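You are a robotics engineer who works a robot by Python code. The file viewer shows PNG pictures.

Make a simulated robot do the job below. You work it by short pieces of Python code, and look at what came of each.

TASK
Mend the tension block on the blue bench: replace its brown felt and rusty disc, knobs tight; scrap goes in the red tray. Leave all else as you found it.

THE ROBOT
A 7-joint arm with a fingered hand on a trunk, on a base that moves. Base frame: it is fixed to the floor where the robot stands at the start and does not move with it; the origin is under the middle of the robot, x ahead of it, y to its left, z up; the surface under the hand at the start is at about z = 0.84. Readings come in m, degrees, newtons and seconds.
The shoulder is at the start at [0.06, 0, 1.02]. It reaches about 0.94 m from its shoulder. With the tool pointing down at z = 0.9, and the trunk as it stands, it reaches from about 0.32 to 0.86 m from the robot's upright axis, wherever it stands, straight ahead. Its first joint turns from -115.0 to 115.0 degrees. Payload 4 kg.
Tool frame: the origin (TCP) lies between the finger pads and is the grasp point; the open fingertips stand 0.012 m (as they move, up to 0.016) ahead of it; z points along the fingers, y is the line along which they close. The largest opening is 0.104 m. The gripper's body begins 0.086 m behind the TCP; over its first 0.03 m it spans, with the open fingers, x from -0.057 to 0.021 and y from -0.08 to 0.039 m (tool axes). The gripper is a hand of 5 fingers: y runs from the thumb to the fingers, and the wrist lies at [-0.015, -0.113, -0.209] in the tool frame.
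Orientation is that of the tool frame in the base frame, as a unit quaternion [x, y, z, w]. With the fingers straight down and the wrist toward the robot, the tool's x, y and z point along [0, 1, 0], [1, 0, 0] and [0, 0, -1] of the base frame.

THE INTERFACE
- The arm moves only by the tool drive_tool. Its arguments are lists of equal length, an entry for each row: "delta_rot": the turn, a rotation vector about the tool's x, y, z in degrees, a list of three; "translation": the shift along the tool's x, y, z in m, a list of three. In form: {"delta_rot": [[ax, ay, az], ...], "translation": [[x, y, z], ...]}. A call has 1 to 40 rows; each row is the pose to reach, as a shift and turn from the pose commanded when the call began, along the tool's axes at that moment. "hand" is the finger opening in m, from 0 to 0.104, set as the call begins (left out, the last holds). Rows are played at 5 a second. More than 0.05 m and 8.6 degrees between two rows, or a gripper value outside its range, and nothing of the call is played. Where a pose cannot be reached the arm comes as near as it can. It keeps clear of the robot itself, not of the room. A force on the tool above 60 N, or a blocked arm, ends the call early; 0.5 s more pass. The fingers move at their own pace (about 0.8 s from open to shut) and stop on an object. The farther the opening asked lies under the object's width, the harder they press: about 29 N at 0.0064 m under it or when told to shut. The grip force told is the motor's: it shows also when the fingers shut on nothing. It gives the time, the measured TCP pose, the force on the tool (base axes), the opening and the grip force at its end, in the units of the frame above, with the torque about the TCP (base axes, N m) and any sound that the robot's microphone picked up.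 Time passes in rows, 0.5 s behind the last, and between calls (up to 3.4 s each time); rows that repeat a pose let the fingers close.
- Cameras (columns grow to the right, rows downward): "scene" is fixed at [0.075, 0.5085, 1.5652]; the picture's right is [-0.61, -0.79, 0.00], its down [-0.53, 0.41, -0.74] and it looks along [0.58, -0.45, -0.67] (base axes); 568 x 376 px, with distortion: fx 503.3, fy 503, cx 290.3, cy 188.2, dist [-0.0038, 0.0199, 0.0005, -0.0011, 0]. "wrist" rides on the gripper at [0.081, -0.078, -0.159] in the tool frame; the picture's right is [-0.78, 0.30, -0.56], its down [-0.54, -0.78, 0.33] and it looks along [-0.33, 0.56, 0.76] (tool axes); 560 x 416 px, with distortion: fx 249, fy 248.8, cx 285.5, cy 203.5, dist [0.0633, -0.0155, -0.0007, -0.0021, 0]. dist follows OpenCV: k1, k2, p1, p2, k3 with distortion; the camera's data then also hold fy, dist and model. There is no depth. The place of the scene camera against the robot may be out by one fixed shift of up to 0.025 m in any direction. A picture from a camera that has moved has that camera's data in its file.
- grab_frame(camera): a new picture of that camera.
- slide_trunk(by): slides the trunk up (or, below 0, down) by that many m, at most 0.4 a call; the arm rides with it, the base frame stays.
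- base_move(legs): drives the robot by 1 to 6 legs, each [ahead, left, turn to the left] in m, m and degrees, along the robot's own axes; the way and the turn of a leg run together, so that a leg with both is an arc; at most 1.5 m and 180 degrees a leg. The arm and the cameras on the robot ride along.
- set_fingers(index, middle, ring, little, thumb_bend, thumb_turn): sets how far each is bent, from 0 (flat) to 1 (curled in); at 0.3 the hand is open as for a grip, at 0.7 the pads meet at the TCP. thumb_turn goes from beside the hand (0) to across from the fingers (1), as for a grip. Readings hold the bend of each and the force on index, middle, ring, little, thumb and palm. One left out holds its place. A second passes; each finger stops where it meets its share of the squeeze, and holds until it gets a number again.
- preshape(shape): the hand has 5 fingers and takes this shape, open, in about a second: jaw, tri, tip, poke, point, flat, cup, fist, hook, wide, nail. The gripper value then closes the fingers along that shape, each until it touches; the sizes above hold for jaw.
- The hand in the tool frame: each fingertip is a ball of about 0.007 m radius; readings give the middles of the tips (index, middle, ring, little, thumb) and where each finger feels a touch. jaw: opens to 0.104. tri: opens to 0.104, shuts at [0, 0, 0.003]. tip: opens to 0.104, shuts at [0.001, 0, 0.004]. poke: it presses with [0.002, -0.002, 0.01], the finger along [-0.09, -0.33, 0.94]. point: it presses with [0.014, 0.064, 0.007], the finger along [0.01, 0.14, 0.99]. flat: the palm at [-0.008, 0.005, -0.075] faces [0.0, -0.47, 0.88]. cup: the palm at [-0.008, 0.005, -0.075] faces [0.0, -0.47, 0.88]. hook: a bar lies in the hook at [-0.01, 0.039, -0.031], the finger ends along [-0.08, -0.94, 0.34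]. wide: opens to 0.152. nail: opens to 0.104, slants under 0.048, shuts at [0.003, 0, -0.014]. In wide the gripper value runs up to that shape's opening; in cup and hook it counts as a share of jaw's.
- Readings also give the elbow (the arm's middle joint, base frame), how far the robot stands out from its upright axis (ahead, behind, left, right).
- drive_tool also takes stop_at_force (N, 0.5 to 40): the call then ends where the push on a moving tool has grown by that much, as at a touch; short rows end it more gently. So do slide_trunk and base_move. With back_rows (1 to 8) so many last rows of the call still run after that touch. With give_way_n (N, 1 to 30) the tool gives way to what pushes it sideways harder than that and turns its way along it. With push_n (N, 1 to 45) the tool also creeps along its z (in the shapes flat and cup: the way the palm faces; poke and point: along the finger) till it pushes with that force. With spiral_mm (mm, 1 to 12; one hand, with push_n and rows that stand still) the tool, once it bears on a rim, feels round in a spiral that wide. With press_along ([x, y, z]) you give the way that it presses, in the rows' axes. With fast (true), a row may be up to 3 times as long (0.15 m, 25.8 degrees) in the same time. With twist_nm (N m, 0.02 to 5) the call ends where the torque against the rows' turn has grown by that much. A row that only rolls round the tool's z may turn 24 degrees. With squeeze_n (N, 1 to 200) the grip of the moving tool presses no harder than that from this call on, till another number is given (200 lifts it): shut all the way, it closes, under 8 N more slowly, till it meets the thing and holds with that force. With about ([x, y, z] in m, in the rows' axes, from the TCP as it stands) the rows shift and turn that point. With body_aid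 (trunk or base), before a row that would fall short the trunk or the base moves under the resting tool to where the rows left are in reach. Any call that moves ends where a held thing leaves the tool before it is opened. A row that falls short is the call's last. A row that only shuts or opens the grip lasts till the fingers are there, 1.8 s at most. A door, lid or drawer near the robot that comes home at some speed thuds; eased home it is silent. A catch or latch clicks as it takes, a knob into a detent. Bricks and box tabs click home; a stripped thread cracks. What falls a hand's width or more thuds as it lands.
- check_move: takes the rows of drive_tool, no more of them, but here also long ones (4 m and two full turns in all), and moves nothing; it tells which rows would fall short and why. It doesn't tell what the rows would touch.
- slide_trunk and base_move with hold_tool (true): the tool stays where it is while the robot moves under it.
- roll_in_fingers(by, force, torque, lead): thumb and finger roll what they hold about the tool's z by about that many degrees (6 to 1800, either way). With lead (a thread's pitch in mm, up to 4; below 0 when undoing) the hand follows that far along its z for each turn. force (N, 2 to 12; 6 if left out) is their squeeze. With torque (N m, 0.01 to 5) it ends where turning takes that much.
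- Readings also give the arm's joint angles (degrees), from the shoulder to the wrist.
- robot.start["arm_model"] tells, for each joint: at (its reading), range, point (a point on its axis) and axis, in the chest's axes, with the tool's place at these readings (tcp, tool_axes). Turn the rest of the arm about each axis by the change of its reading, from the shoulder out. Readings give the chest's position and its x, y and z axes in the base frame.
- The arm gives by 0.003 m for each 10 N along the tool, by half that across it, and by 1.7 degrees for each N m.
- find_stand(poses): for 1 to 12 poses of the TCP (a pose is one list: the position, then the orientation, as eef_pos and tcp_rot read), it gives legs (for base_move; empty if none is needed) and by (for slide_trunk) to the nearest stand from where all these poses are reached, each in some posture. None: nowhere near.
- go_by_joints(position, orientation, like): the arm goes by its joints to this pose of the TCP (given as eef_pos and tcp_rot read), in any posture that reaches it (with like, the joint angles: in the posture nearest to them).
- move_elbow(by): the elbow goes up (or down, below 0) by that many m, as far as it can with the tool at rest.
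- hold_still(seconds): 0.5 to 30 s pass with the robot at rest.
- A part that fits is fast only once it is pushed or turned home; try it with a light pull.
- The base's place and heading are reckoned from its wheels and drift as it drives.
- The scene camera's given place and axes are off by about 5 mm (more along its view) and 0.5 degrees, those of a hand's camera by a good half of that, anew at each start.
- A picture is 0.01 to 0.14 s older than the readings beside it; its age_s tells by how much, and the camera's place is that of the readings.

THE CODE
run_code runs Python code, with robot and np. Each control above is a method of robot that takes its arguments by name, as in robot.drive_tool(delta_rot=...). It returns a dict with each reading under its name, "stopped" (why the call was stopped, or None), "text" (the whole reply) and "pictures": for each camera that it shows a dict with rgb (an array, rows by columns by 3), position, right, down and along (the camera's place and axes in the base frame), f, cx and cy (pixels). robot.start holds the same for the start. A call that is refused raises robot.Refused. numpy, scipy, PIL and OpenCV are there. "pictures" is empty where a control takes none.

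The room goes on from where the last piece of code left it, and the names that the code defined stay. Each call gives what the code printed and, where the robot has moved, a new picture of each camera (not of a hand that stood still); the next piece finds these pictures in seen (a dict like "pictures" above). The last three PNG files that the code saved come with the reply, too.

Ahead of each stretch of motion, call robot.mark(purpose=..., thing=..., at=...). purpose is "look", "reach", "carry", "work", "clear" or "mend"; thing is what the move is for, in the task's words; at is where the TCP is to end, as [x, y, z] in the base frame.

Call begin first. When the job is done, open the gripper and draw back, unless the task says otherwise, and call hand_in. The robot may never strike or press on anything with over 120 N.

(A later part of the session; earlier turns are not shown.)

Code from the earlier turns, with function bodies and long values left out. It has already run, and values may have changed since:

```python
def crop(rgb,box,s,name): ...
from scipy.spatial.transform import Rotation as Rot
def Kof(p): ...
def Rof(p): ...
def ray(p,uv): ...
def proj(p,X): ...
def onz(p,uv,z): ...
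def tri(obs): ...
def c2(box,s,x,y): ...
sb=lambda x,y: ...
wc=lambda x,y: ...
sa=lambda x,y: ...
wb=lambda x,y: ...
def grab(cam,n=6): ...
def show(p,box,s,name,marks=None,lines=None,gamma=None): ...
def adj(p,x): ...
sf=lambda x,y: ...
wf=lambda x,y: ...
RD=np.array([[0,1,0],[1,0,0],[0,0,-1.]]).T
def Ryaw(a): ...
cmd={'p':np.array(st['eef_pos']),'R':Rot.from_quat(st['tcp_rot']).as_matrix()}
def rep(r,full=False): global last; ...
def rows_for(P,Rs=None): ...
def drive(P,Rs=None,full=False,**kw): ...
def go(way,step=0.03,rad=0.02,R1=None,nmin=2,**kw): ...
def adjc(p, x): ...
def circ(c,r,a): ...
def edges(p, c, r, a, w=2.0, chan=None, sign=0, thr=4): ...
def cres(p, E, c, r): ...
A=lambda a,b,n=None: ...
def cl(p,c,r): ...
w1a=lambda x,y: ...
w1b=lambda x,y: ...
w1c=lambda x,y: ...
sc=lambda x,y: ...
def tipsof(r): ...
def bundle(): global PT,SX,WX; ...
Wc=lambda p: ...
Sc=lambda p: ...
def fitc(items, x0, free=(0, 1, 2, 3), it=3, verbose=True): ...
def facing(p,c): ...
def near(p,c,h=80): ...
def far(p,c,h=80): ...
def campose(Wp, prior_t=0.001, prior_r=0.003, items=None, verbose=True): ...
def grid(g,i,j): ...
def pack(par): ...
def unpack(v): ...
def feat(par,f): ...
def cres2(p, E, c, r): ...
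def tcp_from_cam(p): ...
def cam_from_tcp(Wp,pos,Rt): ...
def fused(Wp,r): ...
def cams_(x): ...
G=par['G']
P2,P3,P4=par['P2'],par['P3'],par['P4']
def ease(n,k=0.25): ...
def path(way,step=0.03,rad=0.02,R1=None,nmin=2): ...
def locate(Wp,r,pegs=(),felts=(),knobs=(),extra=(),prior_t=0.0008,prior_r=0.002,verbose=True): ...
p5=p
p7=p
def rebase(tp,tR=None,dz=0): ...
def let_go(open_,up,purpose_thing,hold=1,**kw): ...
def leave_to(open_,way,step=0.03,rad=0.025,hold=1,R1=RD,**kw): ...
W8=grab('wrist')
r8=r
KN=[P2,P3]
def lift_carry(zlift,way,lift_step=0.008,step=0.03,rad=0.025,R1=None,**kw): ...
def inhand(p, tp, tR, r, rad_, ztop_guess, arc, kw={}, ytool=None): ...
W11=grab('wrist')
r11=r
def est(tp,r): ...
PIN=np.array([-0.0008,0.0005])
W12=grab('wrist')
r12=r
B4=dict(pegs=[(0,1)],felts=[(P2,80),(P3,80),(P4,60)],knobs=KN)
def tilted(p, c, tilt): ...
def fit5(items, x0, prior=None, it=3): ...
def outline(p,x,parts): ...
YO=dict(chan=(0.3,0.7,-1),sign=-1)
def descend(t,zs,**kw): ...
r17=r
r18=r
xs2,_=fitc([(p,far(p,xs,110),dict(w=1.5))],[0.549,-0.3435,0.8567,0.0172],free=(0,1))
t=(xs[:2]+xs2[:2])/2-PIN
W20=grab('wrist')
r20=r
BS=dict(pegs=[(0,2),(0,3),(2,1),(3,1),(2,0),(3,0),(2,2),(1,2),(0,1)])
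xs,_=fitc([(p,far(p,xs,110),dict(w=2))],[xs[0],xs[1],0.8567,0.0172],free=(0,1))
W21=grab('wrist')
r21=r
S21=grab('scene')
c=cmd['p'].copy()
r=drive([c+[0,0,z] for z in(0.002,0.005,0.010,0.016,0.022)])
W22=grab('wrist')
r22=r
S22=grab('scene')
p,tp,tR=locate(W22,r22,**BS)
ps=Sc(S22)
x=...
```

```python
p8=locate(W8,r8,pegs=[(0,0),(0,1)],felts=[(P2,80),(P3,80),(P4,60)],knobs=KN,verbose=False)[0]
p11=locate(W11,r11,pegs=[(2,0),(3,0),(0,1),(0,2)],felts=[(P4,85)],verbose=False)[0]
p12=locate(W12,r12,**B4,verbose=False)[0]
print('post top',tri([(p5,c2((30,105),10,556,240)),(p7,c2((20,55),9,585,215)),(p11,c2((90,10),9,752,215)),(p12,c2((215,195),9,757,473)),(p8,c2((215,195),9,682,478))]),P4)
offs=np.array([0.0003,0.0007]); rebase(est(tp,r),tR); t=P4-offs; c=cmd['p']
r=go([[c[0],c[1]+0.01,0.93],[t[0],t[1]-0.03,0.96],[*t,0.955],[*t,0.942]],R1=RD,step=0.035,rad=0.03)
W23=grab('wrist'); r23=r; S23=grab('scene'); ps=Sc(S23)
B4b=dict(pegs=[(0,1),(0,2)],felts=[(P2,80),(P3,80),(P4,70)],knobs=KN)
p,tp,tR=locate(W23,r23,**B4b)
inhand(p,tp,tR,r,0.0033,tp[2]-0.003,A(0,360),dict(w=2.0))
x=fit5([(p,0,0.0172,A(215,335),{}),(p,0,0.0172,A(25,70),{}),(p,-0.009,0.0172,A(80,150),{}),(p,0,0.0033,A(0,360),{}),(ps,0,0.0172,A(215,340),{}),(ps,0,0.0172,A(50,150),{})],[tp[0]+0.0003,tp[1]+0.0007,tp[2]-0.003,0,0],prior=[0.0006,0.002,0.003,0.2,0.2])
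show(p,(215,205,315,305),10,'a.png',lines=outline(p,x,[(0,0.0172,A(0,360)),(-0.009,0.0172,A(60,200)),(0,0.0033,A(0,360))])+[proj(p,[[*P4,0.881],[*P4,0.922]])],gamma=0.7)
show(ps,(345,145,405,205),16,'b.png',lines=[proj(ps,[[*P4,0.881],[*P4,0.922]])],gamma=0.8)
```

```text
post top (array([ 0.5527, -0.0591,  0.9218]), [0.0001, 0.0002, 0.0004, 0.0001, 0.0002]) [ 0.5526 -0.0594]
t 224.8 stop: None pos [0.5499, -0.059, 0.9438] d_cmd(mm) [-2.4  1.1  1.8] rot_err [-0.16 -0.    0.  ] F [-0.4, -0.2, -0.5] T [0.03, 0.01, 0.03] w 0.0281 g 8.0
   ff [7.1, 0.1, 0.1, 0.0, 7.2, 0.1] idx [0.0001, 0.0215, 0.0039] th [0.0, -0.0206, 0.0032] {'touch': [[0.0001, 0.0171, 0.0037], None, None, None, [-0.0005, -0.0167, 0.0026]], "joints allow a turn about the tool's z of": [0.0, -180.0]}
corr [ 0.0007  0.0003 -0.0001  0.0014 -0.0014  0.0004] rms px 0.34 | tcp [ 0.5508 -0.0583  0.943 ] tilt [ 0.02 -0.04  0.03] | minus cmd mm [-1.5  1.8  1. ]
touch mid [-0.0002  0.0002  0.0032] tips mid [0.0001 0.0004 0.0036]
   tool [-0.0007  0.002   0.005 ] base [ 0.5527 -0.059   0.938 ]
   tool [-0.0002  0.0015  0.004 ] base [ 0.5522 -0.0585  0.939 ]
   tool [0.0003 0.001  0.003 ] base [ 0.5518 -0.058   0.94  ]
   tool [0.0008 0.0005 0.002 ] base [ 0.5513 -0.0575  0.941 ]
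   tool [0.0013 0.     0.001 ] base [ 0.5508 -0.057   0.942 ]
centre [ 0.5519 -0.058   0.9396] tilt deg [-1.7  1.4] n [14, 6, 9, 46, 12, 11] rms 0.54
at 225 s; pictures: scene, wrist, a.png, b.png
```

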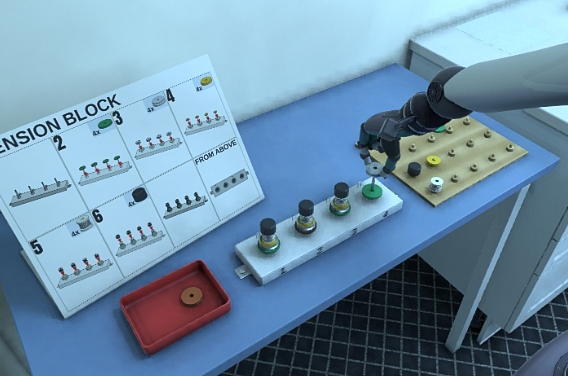

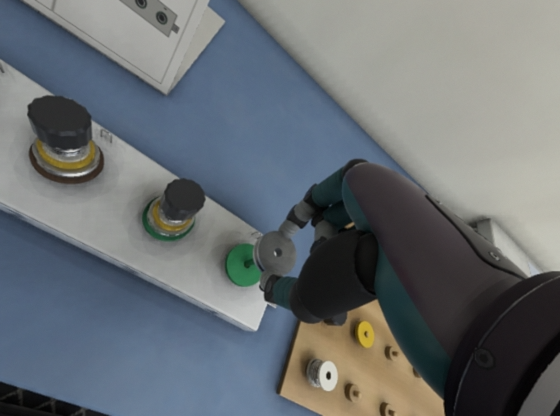

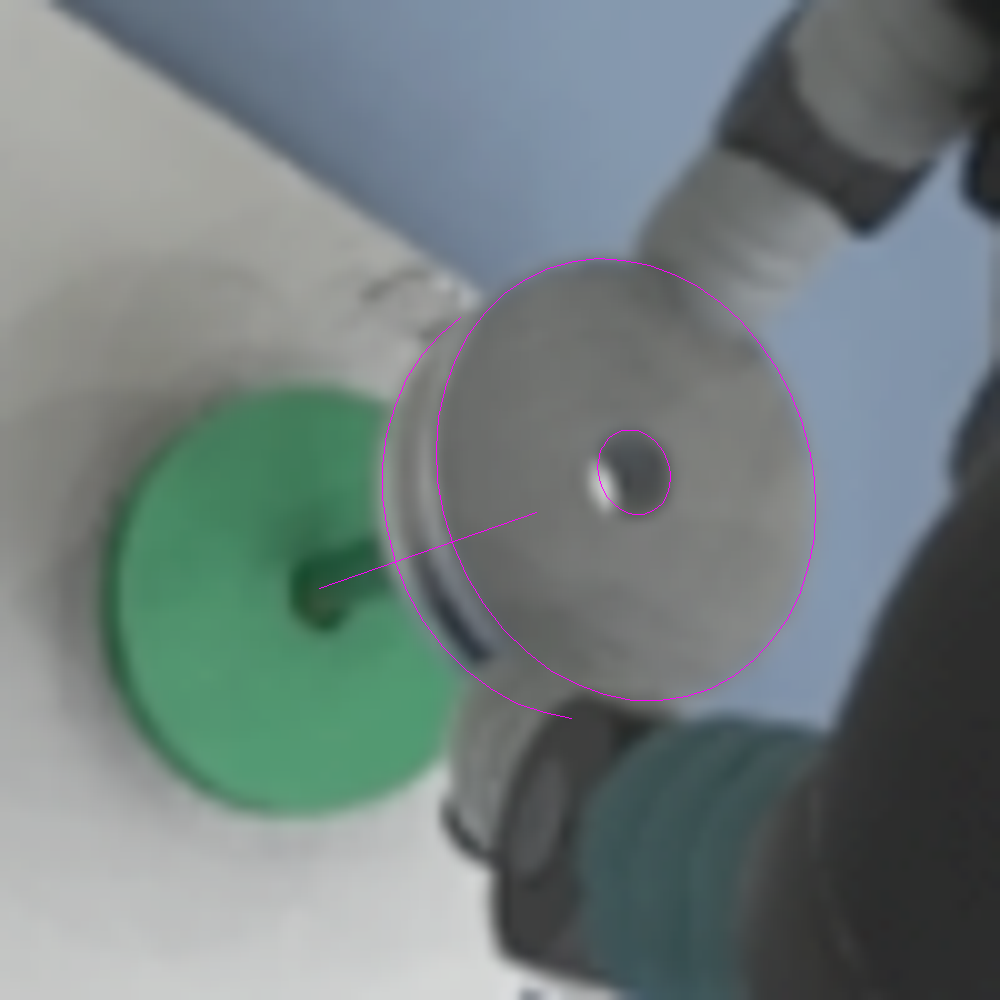

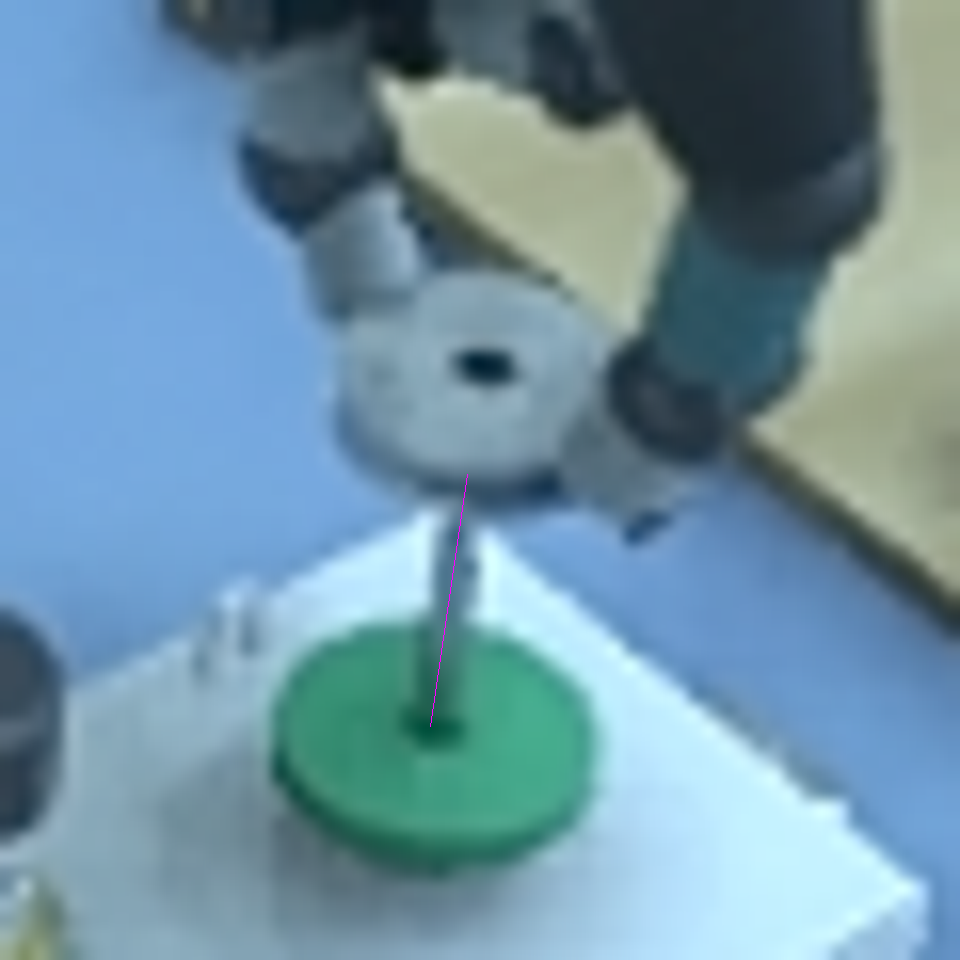

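```python
Q4=np.array([0.55265,-0.0592])
offs=np.array([0.5515,-0.0576])-tp[:2]; rebase(est(tp,r),tR); t=Q4-offs
r=descend(t,[0.940,0.937,0.935,0.933,0.931,0.929,0.926,0.922,0.917,0.912,0.907,0.902,0.898,0.895,0.8935],stop_at_force=4)
W24=grab('wrist'); r24=r; S24=grab('scene'); ps=Sc(S24)
p,tp,tR=locate(W24,r24,**B4)
show(p,(215,205,315,305),10,'a.png',lines=[proj(p,[[*P4,0.881],[*P4,0.922]])],gamma=0.7)
show(ps,(345,145,405,205),16,'b.png',gamma=0.8)
```

```text
t 228.2 stop: None pos [0.5519, -0.0617, 0.8943] d_cmd(mm) [-0.  -1.8  0.8] rot_err [-0.16  0.    0.  ] F [0.6, 0.2, -0.6] T [0.03, 0.0, 0.0] w 0.0281 g 7.6
   ff [7.5, 0.0, 0.2, 0.0, 7.5, 0.0] idx [-0.0002, 0.022, 0.0039] th [0.0, -0.0206, 0.0032] {'touch': [[-0.0004, 0.0169, 0.0039], None, None, None, [-0.0001, -0.0162, 0.0031]], "joints allow a turn about the tool's z of": [200.0, -190.0]}
corr [-0.0002  0.0005 -0.0008  0.0019  0.0002  0.0005] rms px 0.35 | tcp [ 0.5519 -0.0604  0.8931] tilt [ 0.02 -0.02  0.01] | minus cmd mm [ 0.  -0.6 -0.4]
at 228 s; pictures: scene, wrist, a.png, b.png
```

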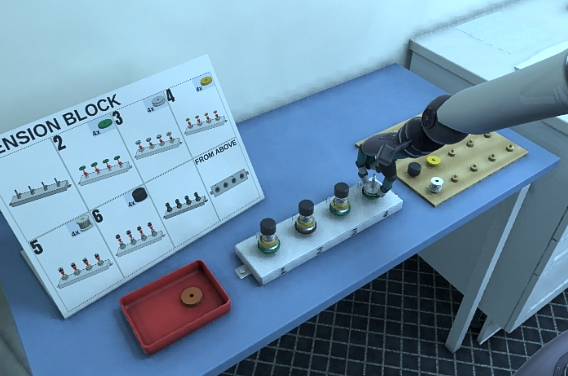

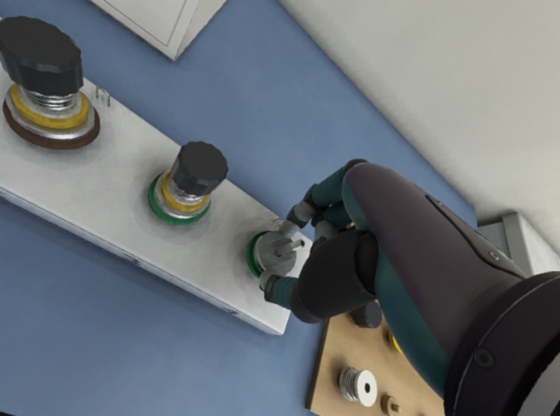

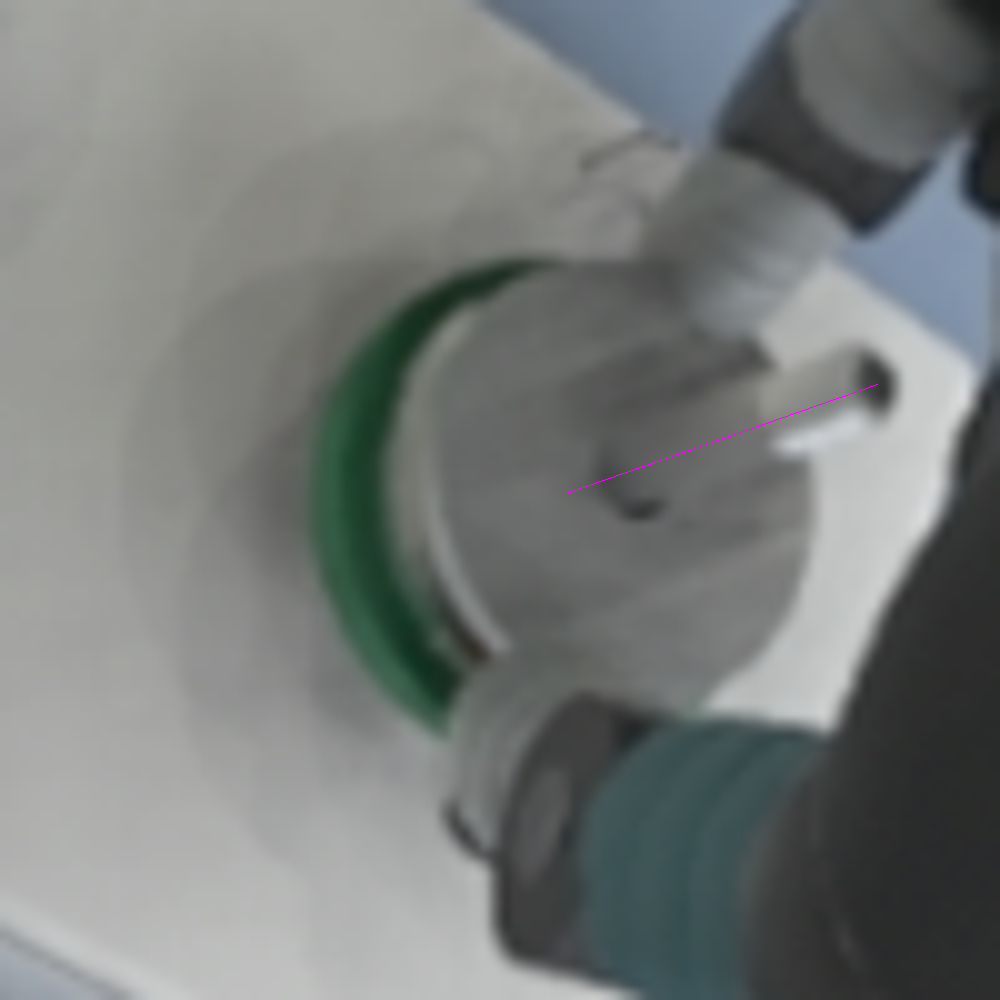

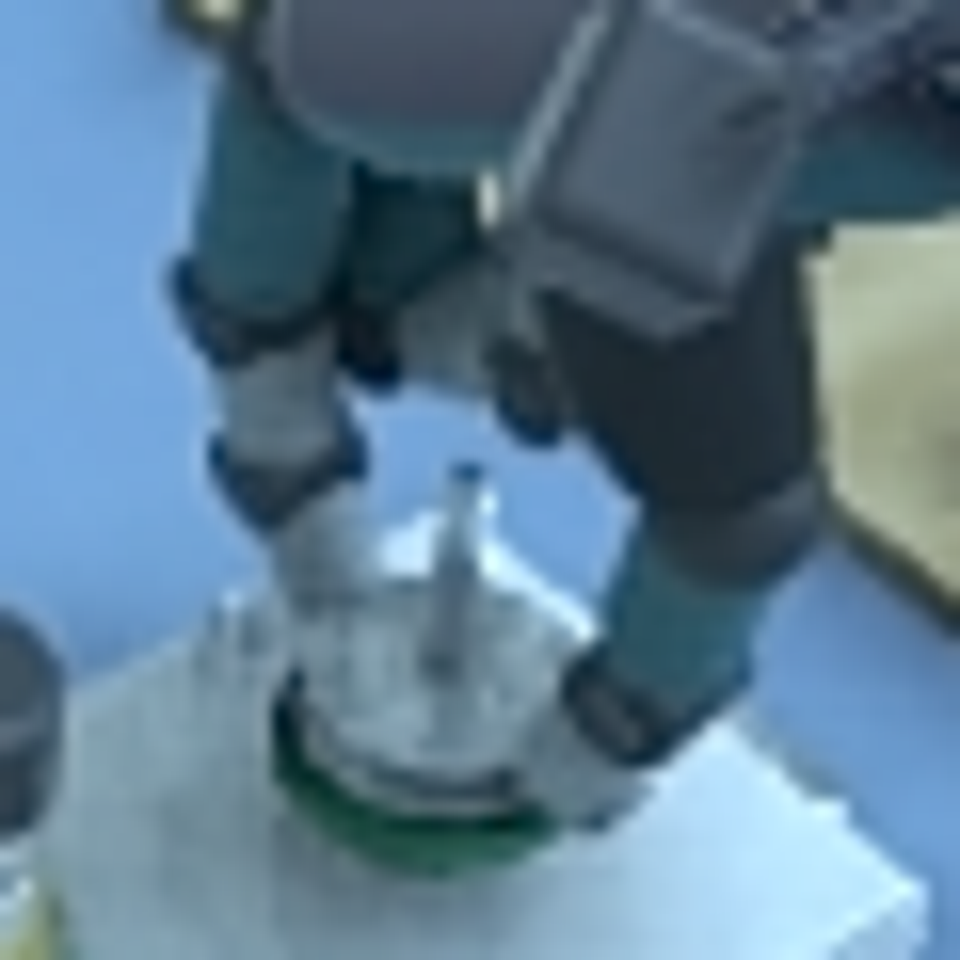

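```python
print(r24['bend'],r24['fingertips'],r17['bend'],r18['bend'])
rebase(est(tp,r),tR); c=cmd['p']; pg=grid(G,1,1); t=pg-PIN+[0.0003,0.0006]
robot.mark(purpose='reach',thing='yellow washer of post 4',at=[float(t[0]),float(t[1]),0.8625])
r=leave_to(0.044,[[c[0],c[1],0.93],[*t,0.915],[*t,0.8635]],hold=2)
W25=grab('wrist'); r25=r; S25=grab('scene'); ps=Sc(S25)
BY=dict(pegs=[(2,0),(3,0),(0,1),(0,2),(0,3),(2,1),(3,1)])
p,tp,tR=locate(W25,r25,**BY)
x,_=fitc([(p,far(p,pg,110),YO)],[*pg,0.8608,0.0145],free=(0,1)); print('pinch off mm',(tp[:2]+PIN-x[:2])*1e3)
show(p,(215,205,315,305),9,'a.png',gamma=0.7)
show(ps,(345,155,405,215),14,'b.png',gamma=0.8)
```

```text
[0.58, 1.0, 1.0, 1.0, 0.59, 1.0] [[-0.0002, 0.022, 0.0039], [-0.0089, -0.0016, -0.0575], [-0.0255, -0.0042, -0.0658], [-0.0375, -0.0052, -0.0709], [0.0, -0.0206, 0.0032]] [0.6, 0.96, 0.99, 1.0, 0.58, 1.0] [0.6, 1.0, 1.0, 1.0, 0.57, 1.0]
t 233.6 stop: None pos [0.5554, -0.2501, 0.8629] d_cmd(mm) [-0.3  0.7 -0.6] rot_err [-0.16 -0.   -0.  ] F [0.4, 0.9, 0.0] T [0.05, 0.0, -0.02] w 0.0432 g 0.0
   ff [0.0, 0.0, 0.1, 0.0, 0.1, 0.0] idx [0.0001, 0.0289, 0.0037] th [0.0005, -0.0304, 0.0029] {"joints allow a turn about the tool's z of": [190.0, -150.0]}
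corr [ 0.0006 -0.0017  0.0004  0.0028 -0.0018  0.0006] rms px 0.31 | tcp [ 0.557  -0.2508  0.863 ] tilt [ 0.16 -0.06  0.02] | minus cmd mm [ 1.3  0.  -0.5]
[ 0.5554 -0.2516  0.8608  0.0145] n [28] rms 0.19
pinch off mm [0.8199 1.3126]
at 234 s; pictures: scene, wrist, a.png, b.png
```

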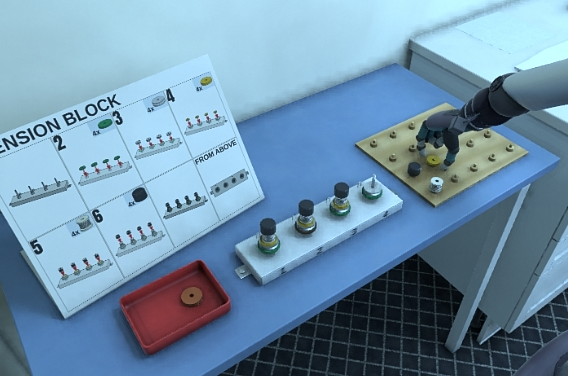

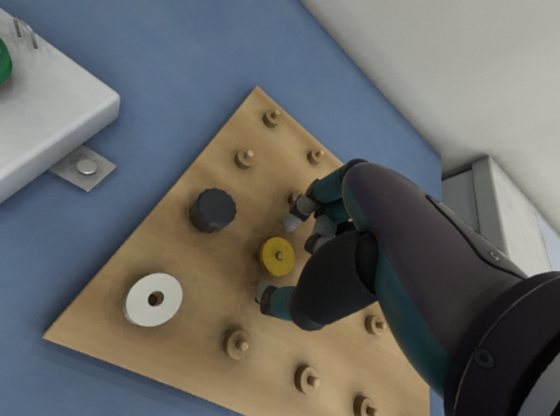

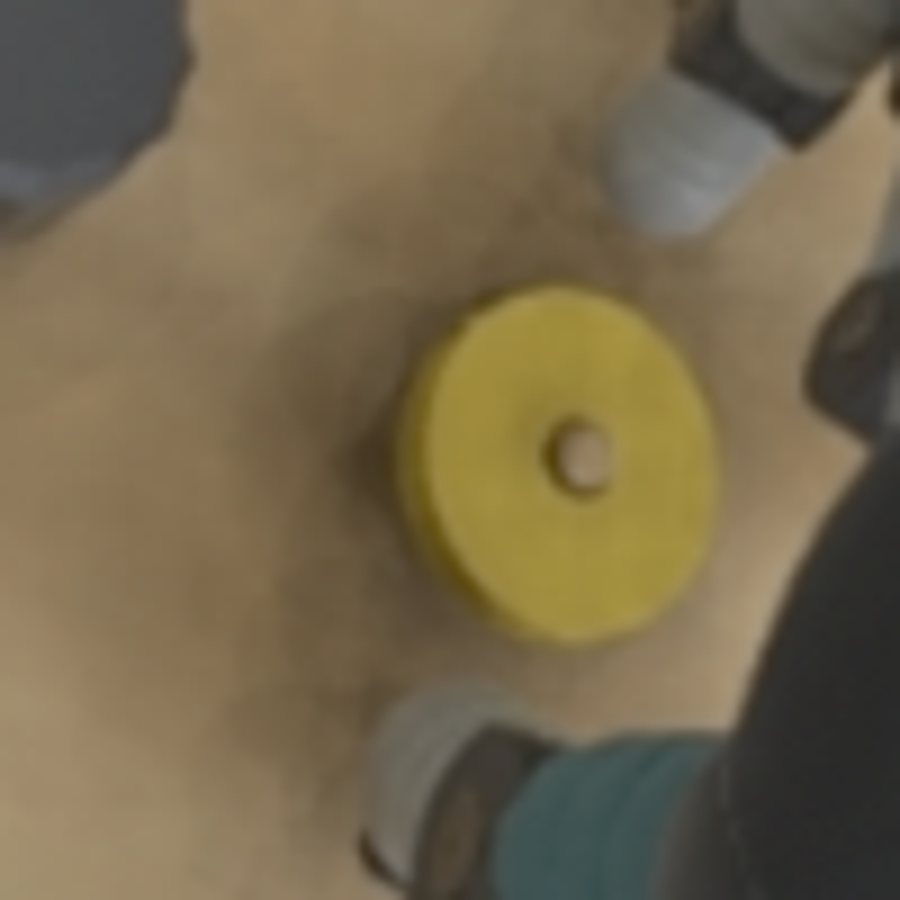

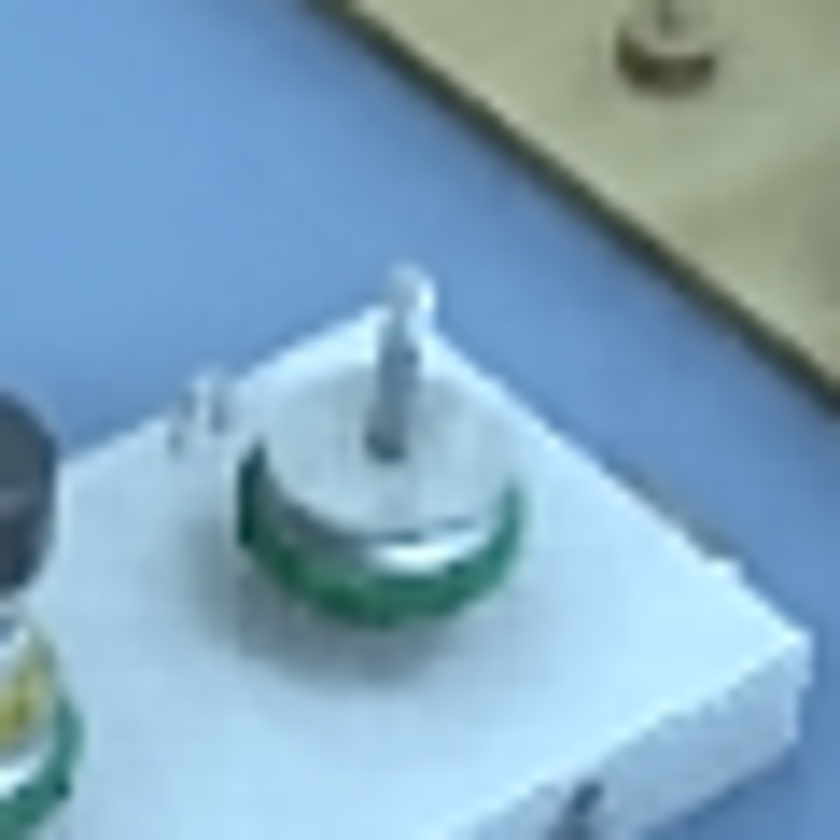

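```python
def pinch(xy,z,sq=8,n=5):
    r=drive([[*xy,z]]*n,[RD]*n,hand=0.0,squeeze_n=sq); return r
def held(r): return r.get('touch') and r['touch'][0] is not None and r['touch'][4] is not None and min(r['finger forces'][0],r['finger forces'][4])>1.5
rebase(est(tp,r),tR)
r=pinch(x[:2]-PIN,0.8630)
assert held(r)
t=Q4-[-0.001,0.0007]
robot.mark(purpose='carry',thing='yellow washer of post 4',at=[float(t[0]),float(t[1]),0.898])
c=cmd['p'].copy()
r=lift_carry(0.878,[[c[0],c[1]+0.01,0.925],[t[0],t[1]-0.03,0.955],[*t,0.950],[*t,0.937]],R1=RD,step=0.035,rad=0.03)
W26=grab('wrist'); r26=r; S26=grab('scene'); ps=Sc(S26)
p,tp,tR=locate(W26,r26,**B4b)
def yellowfit(p,ps,tp,tR,r):
    mid=(np.array(r['fingertips'][0])+np.array(r['fingertips'][4])+np.array(r['touch'][0])+np.array(r['touch'][4]))/4; c=tp+tR@mid; print('pinch',c)
    x=fit5([(p,0,0.0145,A(205,335),YO),(p,0,0.0145,A(25,70),YO),(p,-0.005,0.0145,A(80,150),YO),(ps,0,0.0145,A(215,340),YO),(ps,-0.005,0.0145,A(70,150),YO)],[c[0],c[1],tp[2]-0.0015,0,0],prior=[0.0003,0.002,0.001,0.1,0.1])
    return x
inhand(p,tp,tR,r,0.0033,tp[2]-0.0015,A(0,360),dict(w=2.0,chan=(0.3,0.7,-1),sign=1))
x=yellowfit(p,ps,tp,tR,r)
show(p,(215,205,315,305),10,'a.png',lines=outline(p,x,[(0,0.0145,A(0,360)),(-0.005,0.0145,A(60,200)),(0,0.0033,A(0,360))])+[proj(p,[[*Q4,0.89],[*Q4,0.922]])],gamma=0.7)
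```

```text
t 235.1 stop: None pos [0.555, -0.2509, 0.8643] d_cmd(mm) [-1.2  1.2  1.3] rot_err [-0.16  0.   -0.08] F [1.2, 0.8, 1.2] T [0.01, -0.01, -0.01] w 0.0213 g 7.9
   ff [8.8, 0.0, 0.0, 0.0, 8.0, 0.0] idx [0.0001, 0.0172, 0.0038] th [0.0002, -0.0208, 0.003] {'mean force': [0.61, -0.05, -0.1], 'touch': [[0.0008, 0.0116, 0.0045], None, None, None, [0.0002, -0.0147, 0.0031]], "joints allow a turn about the tool's z of": [190.0, -150.0]}
t 239.2 stop: None pos [0.5521, -0.0605, 0.9369] d_cmd(mm) [-1.5 -0.6 -0.1] rot_err [-0.16  0.   -0.08] F [0.1, 0.6, 0.5] T [0.0, 0.03, -0.03] w 0.0216 g 8.5
   ff [8.2, 0.1, 0.0, 0.0, 8.2, 0.0] idx [0.0015, 0.0161, 0.0038] th [0.0002, -0.0208, 0.003] {'touch': [[0.0009, 0.0126, 0.0046], None, None, None, [0.0003, -0.0163, 0.0036]], "joints allow a turn about the tool's z of": [190.0, -180.0]}
corr [ 0.0006 -0.0001 -0.0003  0.0018 -0.0009  0.0007] rms px 0.33 | tcp [ 0.5527 -0.0594  0.9366] tilt [ 0.03 -0.   -0.01] | minus cmd mm [-1.   0.5 -0.4]
touch mid [ 0.0006 -0.0018  0.0041] tips mid [ 0.0009 -0.0023  0.0034]
   tool [ 0.0009 -0.0017  0.0035] base [ 0.551  -0.0586  0.9331]
   tool [ 0.0013 -0.0022  0.0025] base [ 0.5505 -0.0581  0.9341]
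   tool [ 0.0018 -0.0026  0.0015] base [ 0.5501 -0.0576  0.9351]
   tool [ 0.0023 -0.0031  0.0005] base [ 0.5496 -0.0571  0.9361]
   tool [ 0.0028 -0.0035 -0.0005] base [ 0.5492 -0.0567  0.9371]
pinch [ 0.5506 -0.0587  0.9328]
centre [ 0.5507 -0.0582  0.935 ] tilt deg [2.1 1.5] n [16, 6, 9, 13, 11] rms 0.25
at 239 s; pictures: scene, wrist, a.png
```

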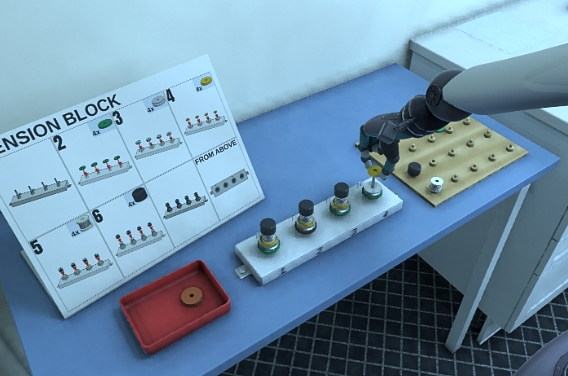

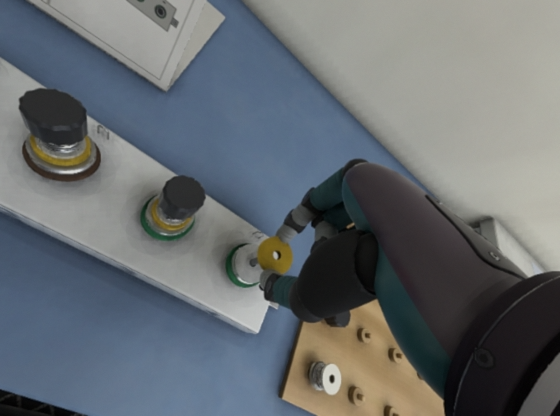

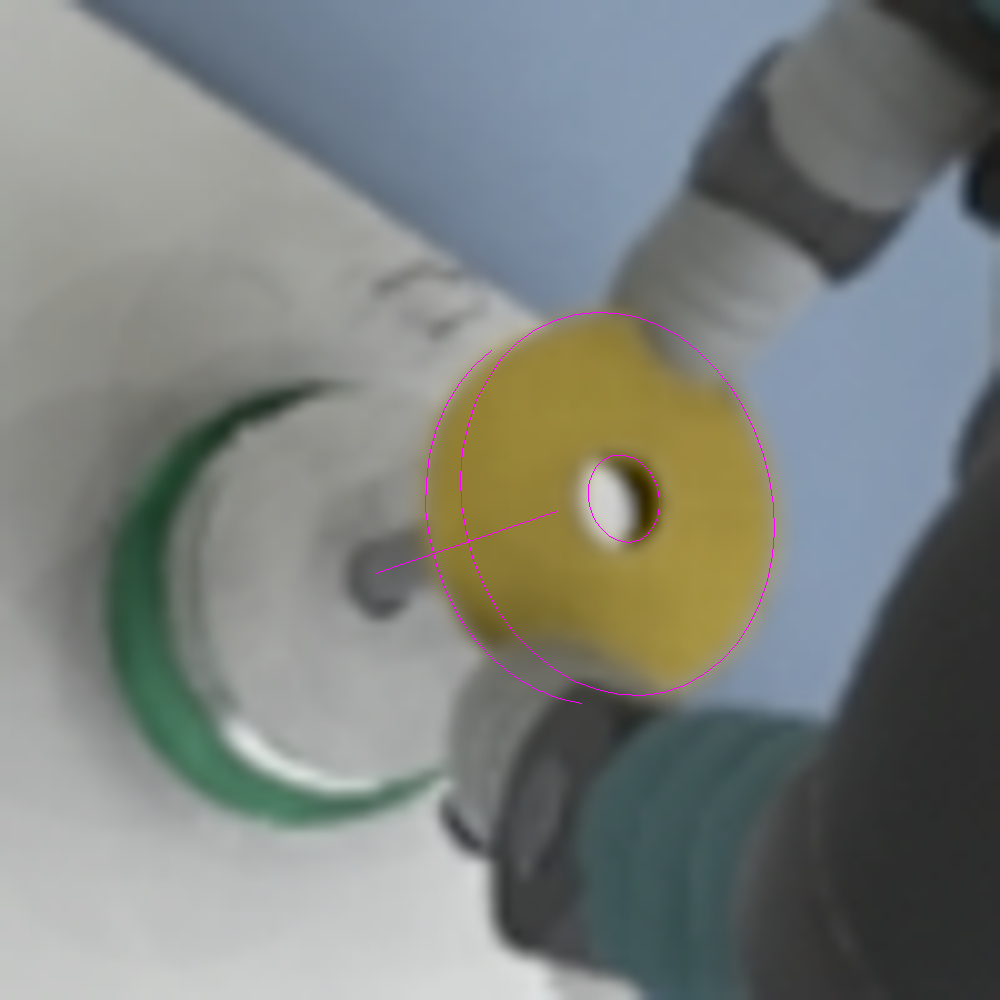

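```python
offs=np.array([0.5506,-0.0581])-tp[:2]; rebase(est(tp,r),tR); t=Q4-offs
r=descend(t,[0.935,0.932,0.930,0.928,0.926,0.923,0.919,0.914,0.909,0.904,0.900,0.8975],stop_at_force=4)
W27=grab('wrist'); r27=r; S27=grab('scene'); ps=Sc(S27)
p,tp,tR=locate(W27,r27,**B4)
show(p,(215,205,315,305),9,'a.png',lines=[proj(p,[[*P4,0.881],[*P4,0.922]])],gamma=0.7)
show(ps,(345,145,405,205),14,'b.png',gamma=0.8)
```

```text
t 242.1 stop: None pos [0.5545, -0.0601, 0.8979] d_cmd(mm) [-0.2  0.4  0.4] rot_err [-0.16  0.    0.  ] F [0.6, 0.0, 2.0] T [0.02, -0.01, -0.03] w 0.021 g 7.8
   ff [9.4, 0.1, 0.0, 0.0, 9.0, 0.0] idx [-0.0005, 0.0154, 0.0038] th [0.0002, -0.0208, 0.003] {'touch': [[-0.0001, 0.0118, 0.0044], None, None, None, [-0.0003, -0.0159, 0.0027]], "joints allow a turn about the tool's z of": [200.0, -190.0]}
corr [ 0.0004 -0.0001 -0.0002  0.0015  0.0001  0.0007] rms px 0.4 | tcp [ 0.555  -0.06    0.8975] tilt [ 0.01 -0.03  0.06] | minus cmd mm [ 0.3  0.5 -0. ]
at 242 s; pictures: scene, wrist, a.png, b.png
```

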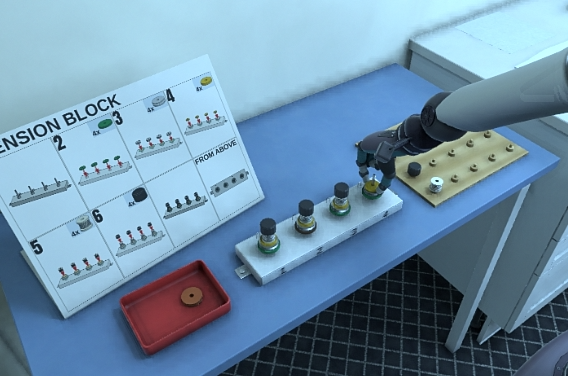

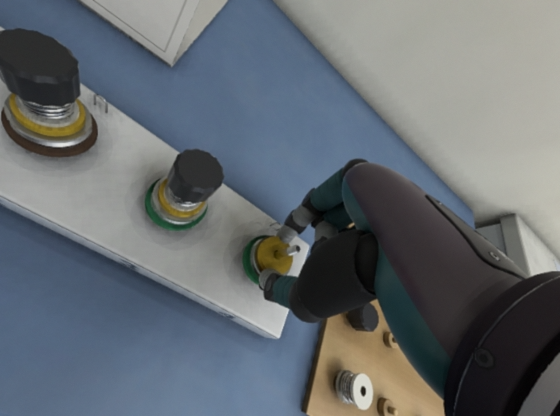

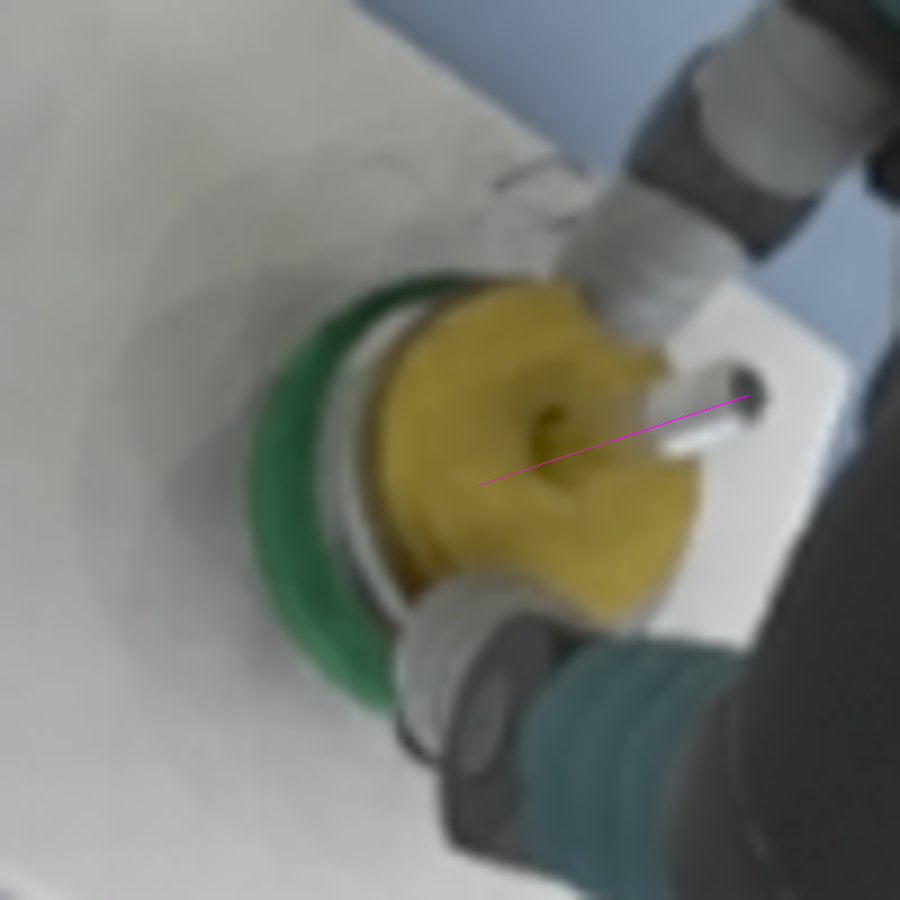

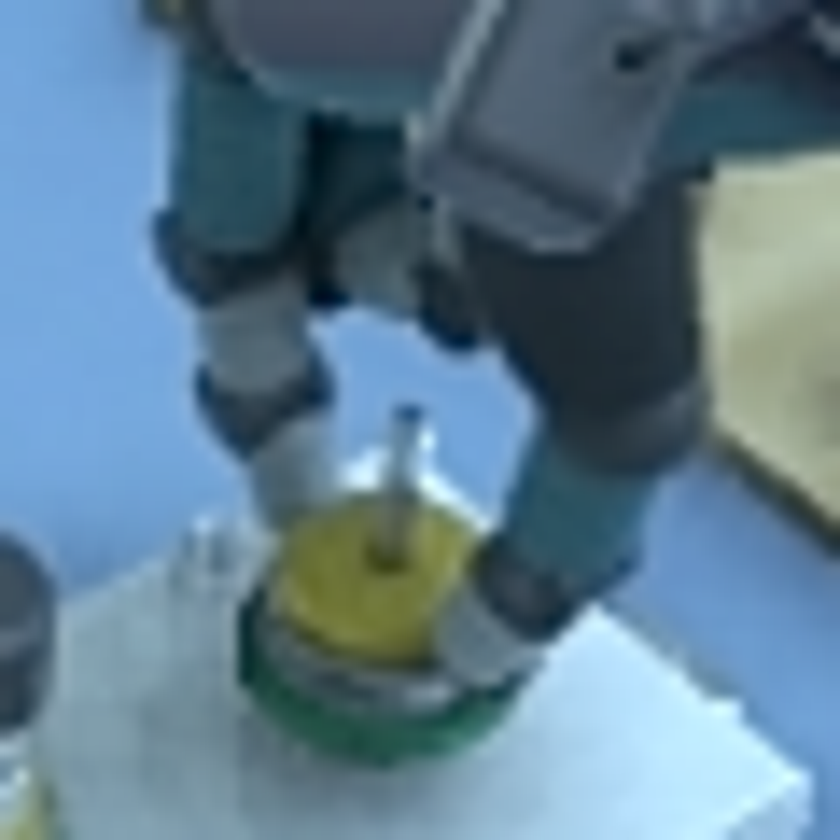

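```python
rebase(est(tp,r),tR); c=cmd['p']; pg=grid(G,0,0); t=pg-PIN
robot.mark(purpose='reach',thing='spring of post 4',at=[float(t[0]),float(t[1]),0.8705])
r=leave_to(0.040,[[c[0],c[1],0.945],[*t,0.925],[*t,0.871]],hold=2)
W28=grab('wrist'); r28=r; S28=grab('scene'); ps=Sc(S28)
BP=dict(pegs=[(2,0),(3,0),(0,1),(0,2)],felts=[(P4,85)])
p,tp,tR=locate(W28,r28,**BP)
x,_=fitc([(p,A(0,360),dict(w=2.5))],[*pg,0.8763,0.0033],free=(0,1)); print('pinch off mm',(tp[:2]+PIN-x[:2])*1e3)
show(p,(215,205,315,305),9,'a.png',lines=[cl(p,x[:3],0.012)],gamma=0.7)
show(p,(90,10,200,130),8,'b.png')
```

```text
t 246.0 stop: None pos [0.495, -0.1876, 0.8719] d_cmd(mm) [-1.3  0.3  0.9] rot_err [-0.16 -0.    0.  ] F [0.4, -0.7, 0.1] T [0.01, 0.02, 0.02] w 0.041 g 0.0
   ff [0.0, 0.1, 0.0, 0.1, 0.0, 0.1] idx [0.0003, 0.0277, 0.0037] th [-0.0001, -0.0295, 0.0033] {"joints allow a turn about the tool's z of": [220.0, -180.0]}
corr [ 0.0008 -0.0007 -0.0001  0.0004  0.0005 -0.0021] rms px 0.16 | tcp [ 0.4959 -0.1888  0.8714] tilt [-0.01  0.05 -0.18] | minus cmd mm [-0.4 -0.9  0.4]
[ 0.4962 -0.187   0.8763  0.0033] n [46] rms 0.1
pinch off mm [-1.0968 -1.301 ]
at 246 s; pictures: scene, wrist, a.png, b.png
```

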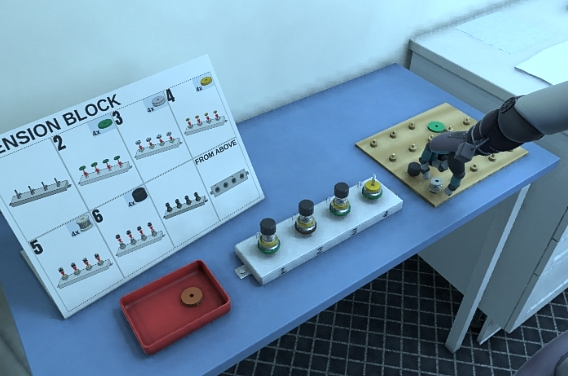

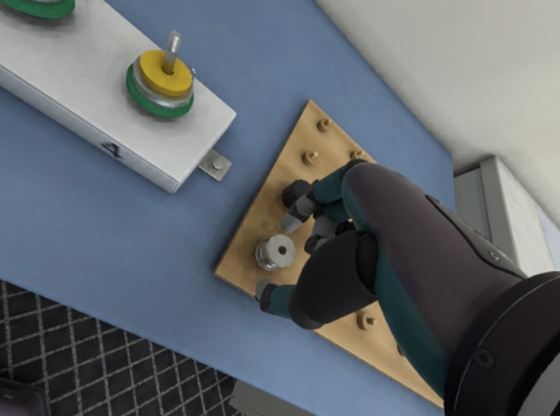

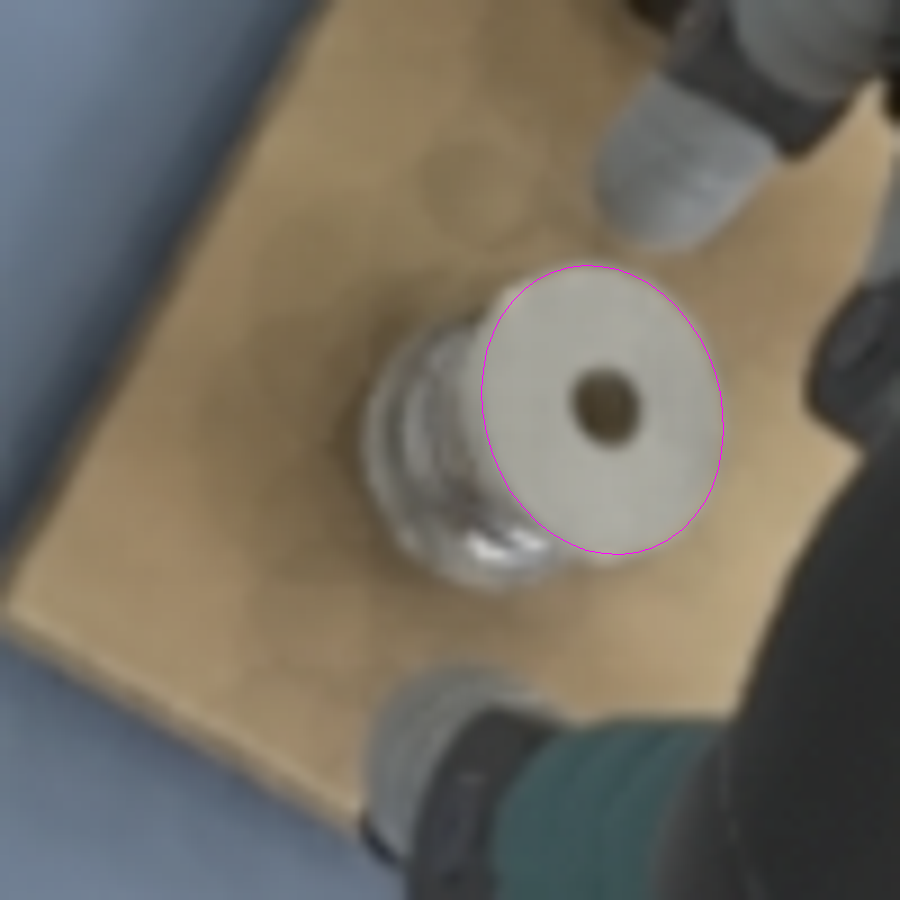

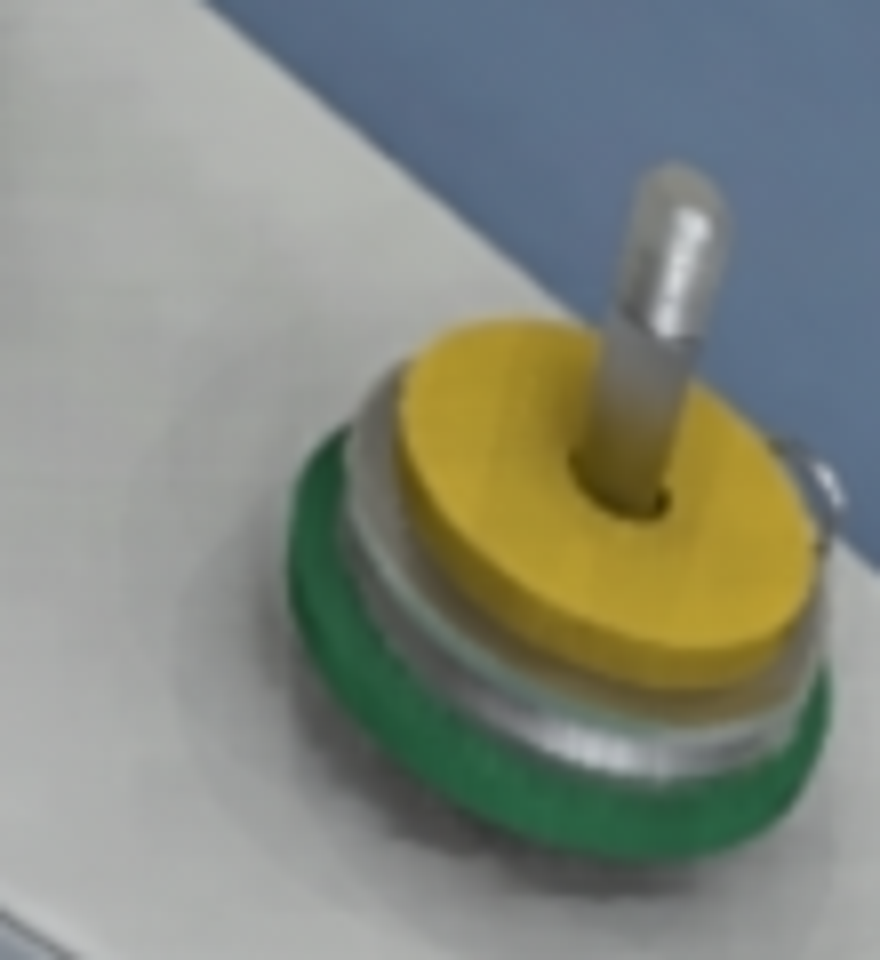

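```python
rebase(est(tp,r),tR)
r=pinch(x[:2]-PIN,0.8705,sq=10)
assert held(r)
t=Q4-[-0.0015,0.0007]
robot.mark(purpose='carry',thing='spring of post 4',at=[float(t[0]),float(t[1]),0.910])
c=cmd['p'].copy()
r=lift_carry(0.888,[[c[0],c[1]+0.005,0.935],[t[0]-0.01,t[1]-0.025,0.962],[*t,0.958],[*t,0.945]],R1=RD,step=0.035,rad=0.03)
W29=grab('wrist'); r29=r; S29=grab('scene'); ps=Sc(S29)
p,tp,tR=locate(W29,r29,**B4b)
inhand(p,tp,tR,r,0.0033,tp[2]+0.006,A(0,360),dict(w=2.0))
def springfit(p,tp,tR,r,dz=0.006):
    mid=(np.array(r['fingertips'][0])+np.array(r['fingertips'][4])+np.array(r['touch'][0])+np.array(r['touch'][4]))/4; c=tp+tR@mid; print('pinch',c)
    x=fit5([(p,0,0.012,A(215,335),{}),(p,0,0.0033,A(0,360),{}),(p,-0.0205,0.012,A(85,165),dict(w=1.5))],[c[0],c[1],tp[2]+dz,0,0],prior=[0.0004,0.002,0.0007,0.05,0.05])
    b=x[:3]+Rot.from_rotvec([x[3],x[4],0]).apply([0,0,-0.0205]); print('bottom',b); return x,b
x,b=springfit(p,tp,tR,r)
show(p,(215,205,315,305),10,'a.png',lines=outline(p,x,[(0,0.012,A(0,360)),(-0.0205,0.012,A(60,200)),(0,0.0033,A(0,360))])+[proj(p,[[*Q4,0.895],[*Q4,0.922]])],gamma=0.7)
show(ps,(345,145,405,205),14,'b.png',gamma=0.8)
```

```text
t 247.6 stop: None pos [0.4962, -0.1879, 0.8696] d_cmd(mm) [-0.8 -0.4 -0.9] rot_err [-0.16  0.   -0.08] F [-0.4, -0.7, 1.7] T [-0.01, -0.02, -0.03] w 0.0189 g 9.6
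   ff [9.9, 0.0, 0.0, 0.0, 9.9, 0.0] idx [0.0003, 0.0154, 0.0052] th [0.0004, -0.0175, 0.0025] {'mean force': [-0.01, -0.1, 0.13], 'touch': [[0.0009, 0.0102, 0.0041], None, None, None, [0.0009, -0.0114, 0.0026]], "joints allow a turn about the tool's z of": [220.0, -180.0]}
t 250.8 stop: None pos [0.5524, -0.0591, 0.9448] d_cmd(mm) [-1.7  0.8 -0.2] rot_err [-0.16  0.   -0.08] F [0.5, 0.5, -0.7] T [-0.03, -0.02, -0.02] w 0.0174 g 10.4
   ff [9.7, 0.1, 0.1, 0.0, 9.8, 0.0] idx [0.0005, 0.0145, 0.0032] th [0.0009, -0.0169, 0.0032] {'touch': [[0.0003, 0.0101, 0.0038], None, None, None, [0.0011, -0.0117, 0.0028]], "joints allow a turn about the tool's z of": [190.0, -180.0]}
corr [ 0.0012 -0.0006 -0.0006  0.0015 -0.0007  0.0008] rms px 0.34 | tcp [ 0.5537 -0.0592  0.9438] tilt [ 0.01 -0.02 -0.02] | minus cmd mm [-0.5  0.7 -1.2]
touch mid [ 0.0007 -0.0008  0.0033] tips mid [ 0.0007 -0.0012  0.0032]
   tool [-0.0004  0.0004 -0.004 ] base [ 0.5541 -0.0596  0.9478]
   tool [ 0.0001 -0.0001 -0.005 ] base [ 0.5536 -0.0591  0.9488]
   tool [ 0.0007 -0.0006 -0.006 ] base [ 0.5531 -0.0585  0.9498]
   tool [ 0.0012 -0.0011 -0.007 ] base [ 0.5526 -0.058   0.9508]
   tool [ 0.0017 -0.0016 -0.008 ] base [ 0.5521 -0.0575  0.9518]
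pinch [ 0.5527 -0.0585  0.9406]
centre [ 0.5546 -0.0601  0.9467] tilt deg [-3.7 -2.1] n [15, 46, 7] rms 0.3
bottom [ 0.5553 -0.0615  0.9263]
at 251 s; pictures: scene, wrist, a.png, b.png
```

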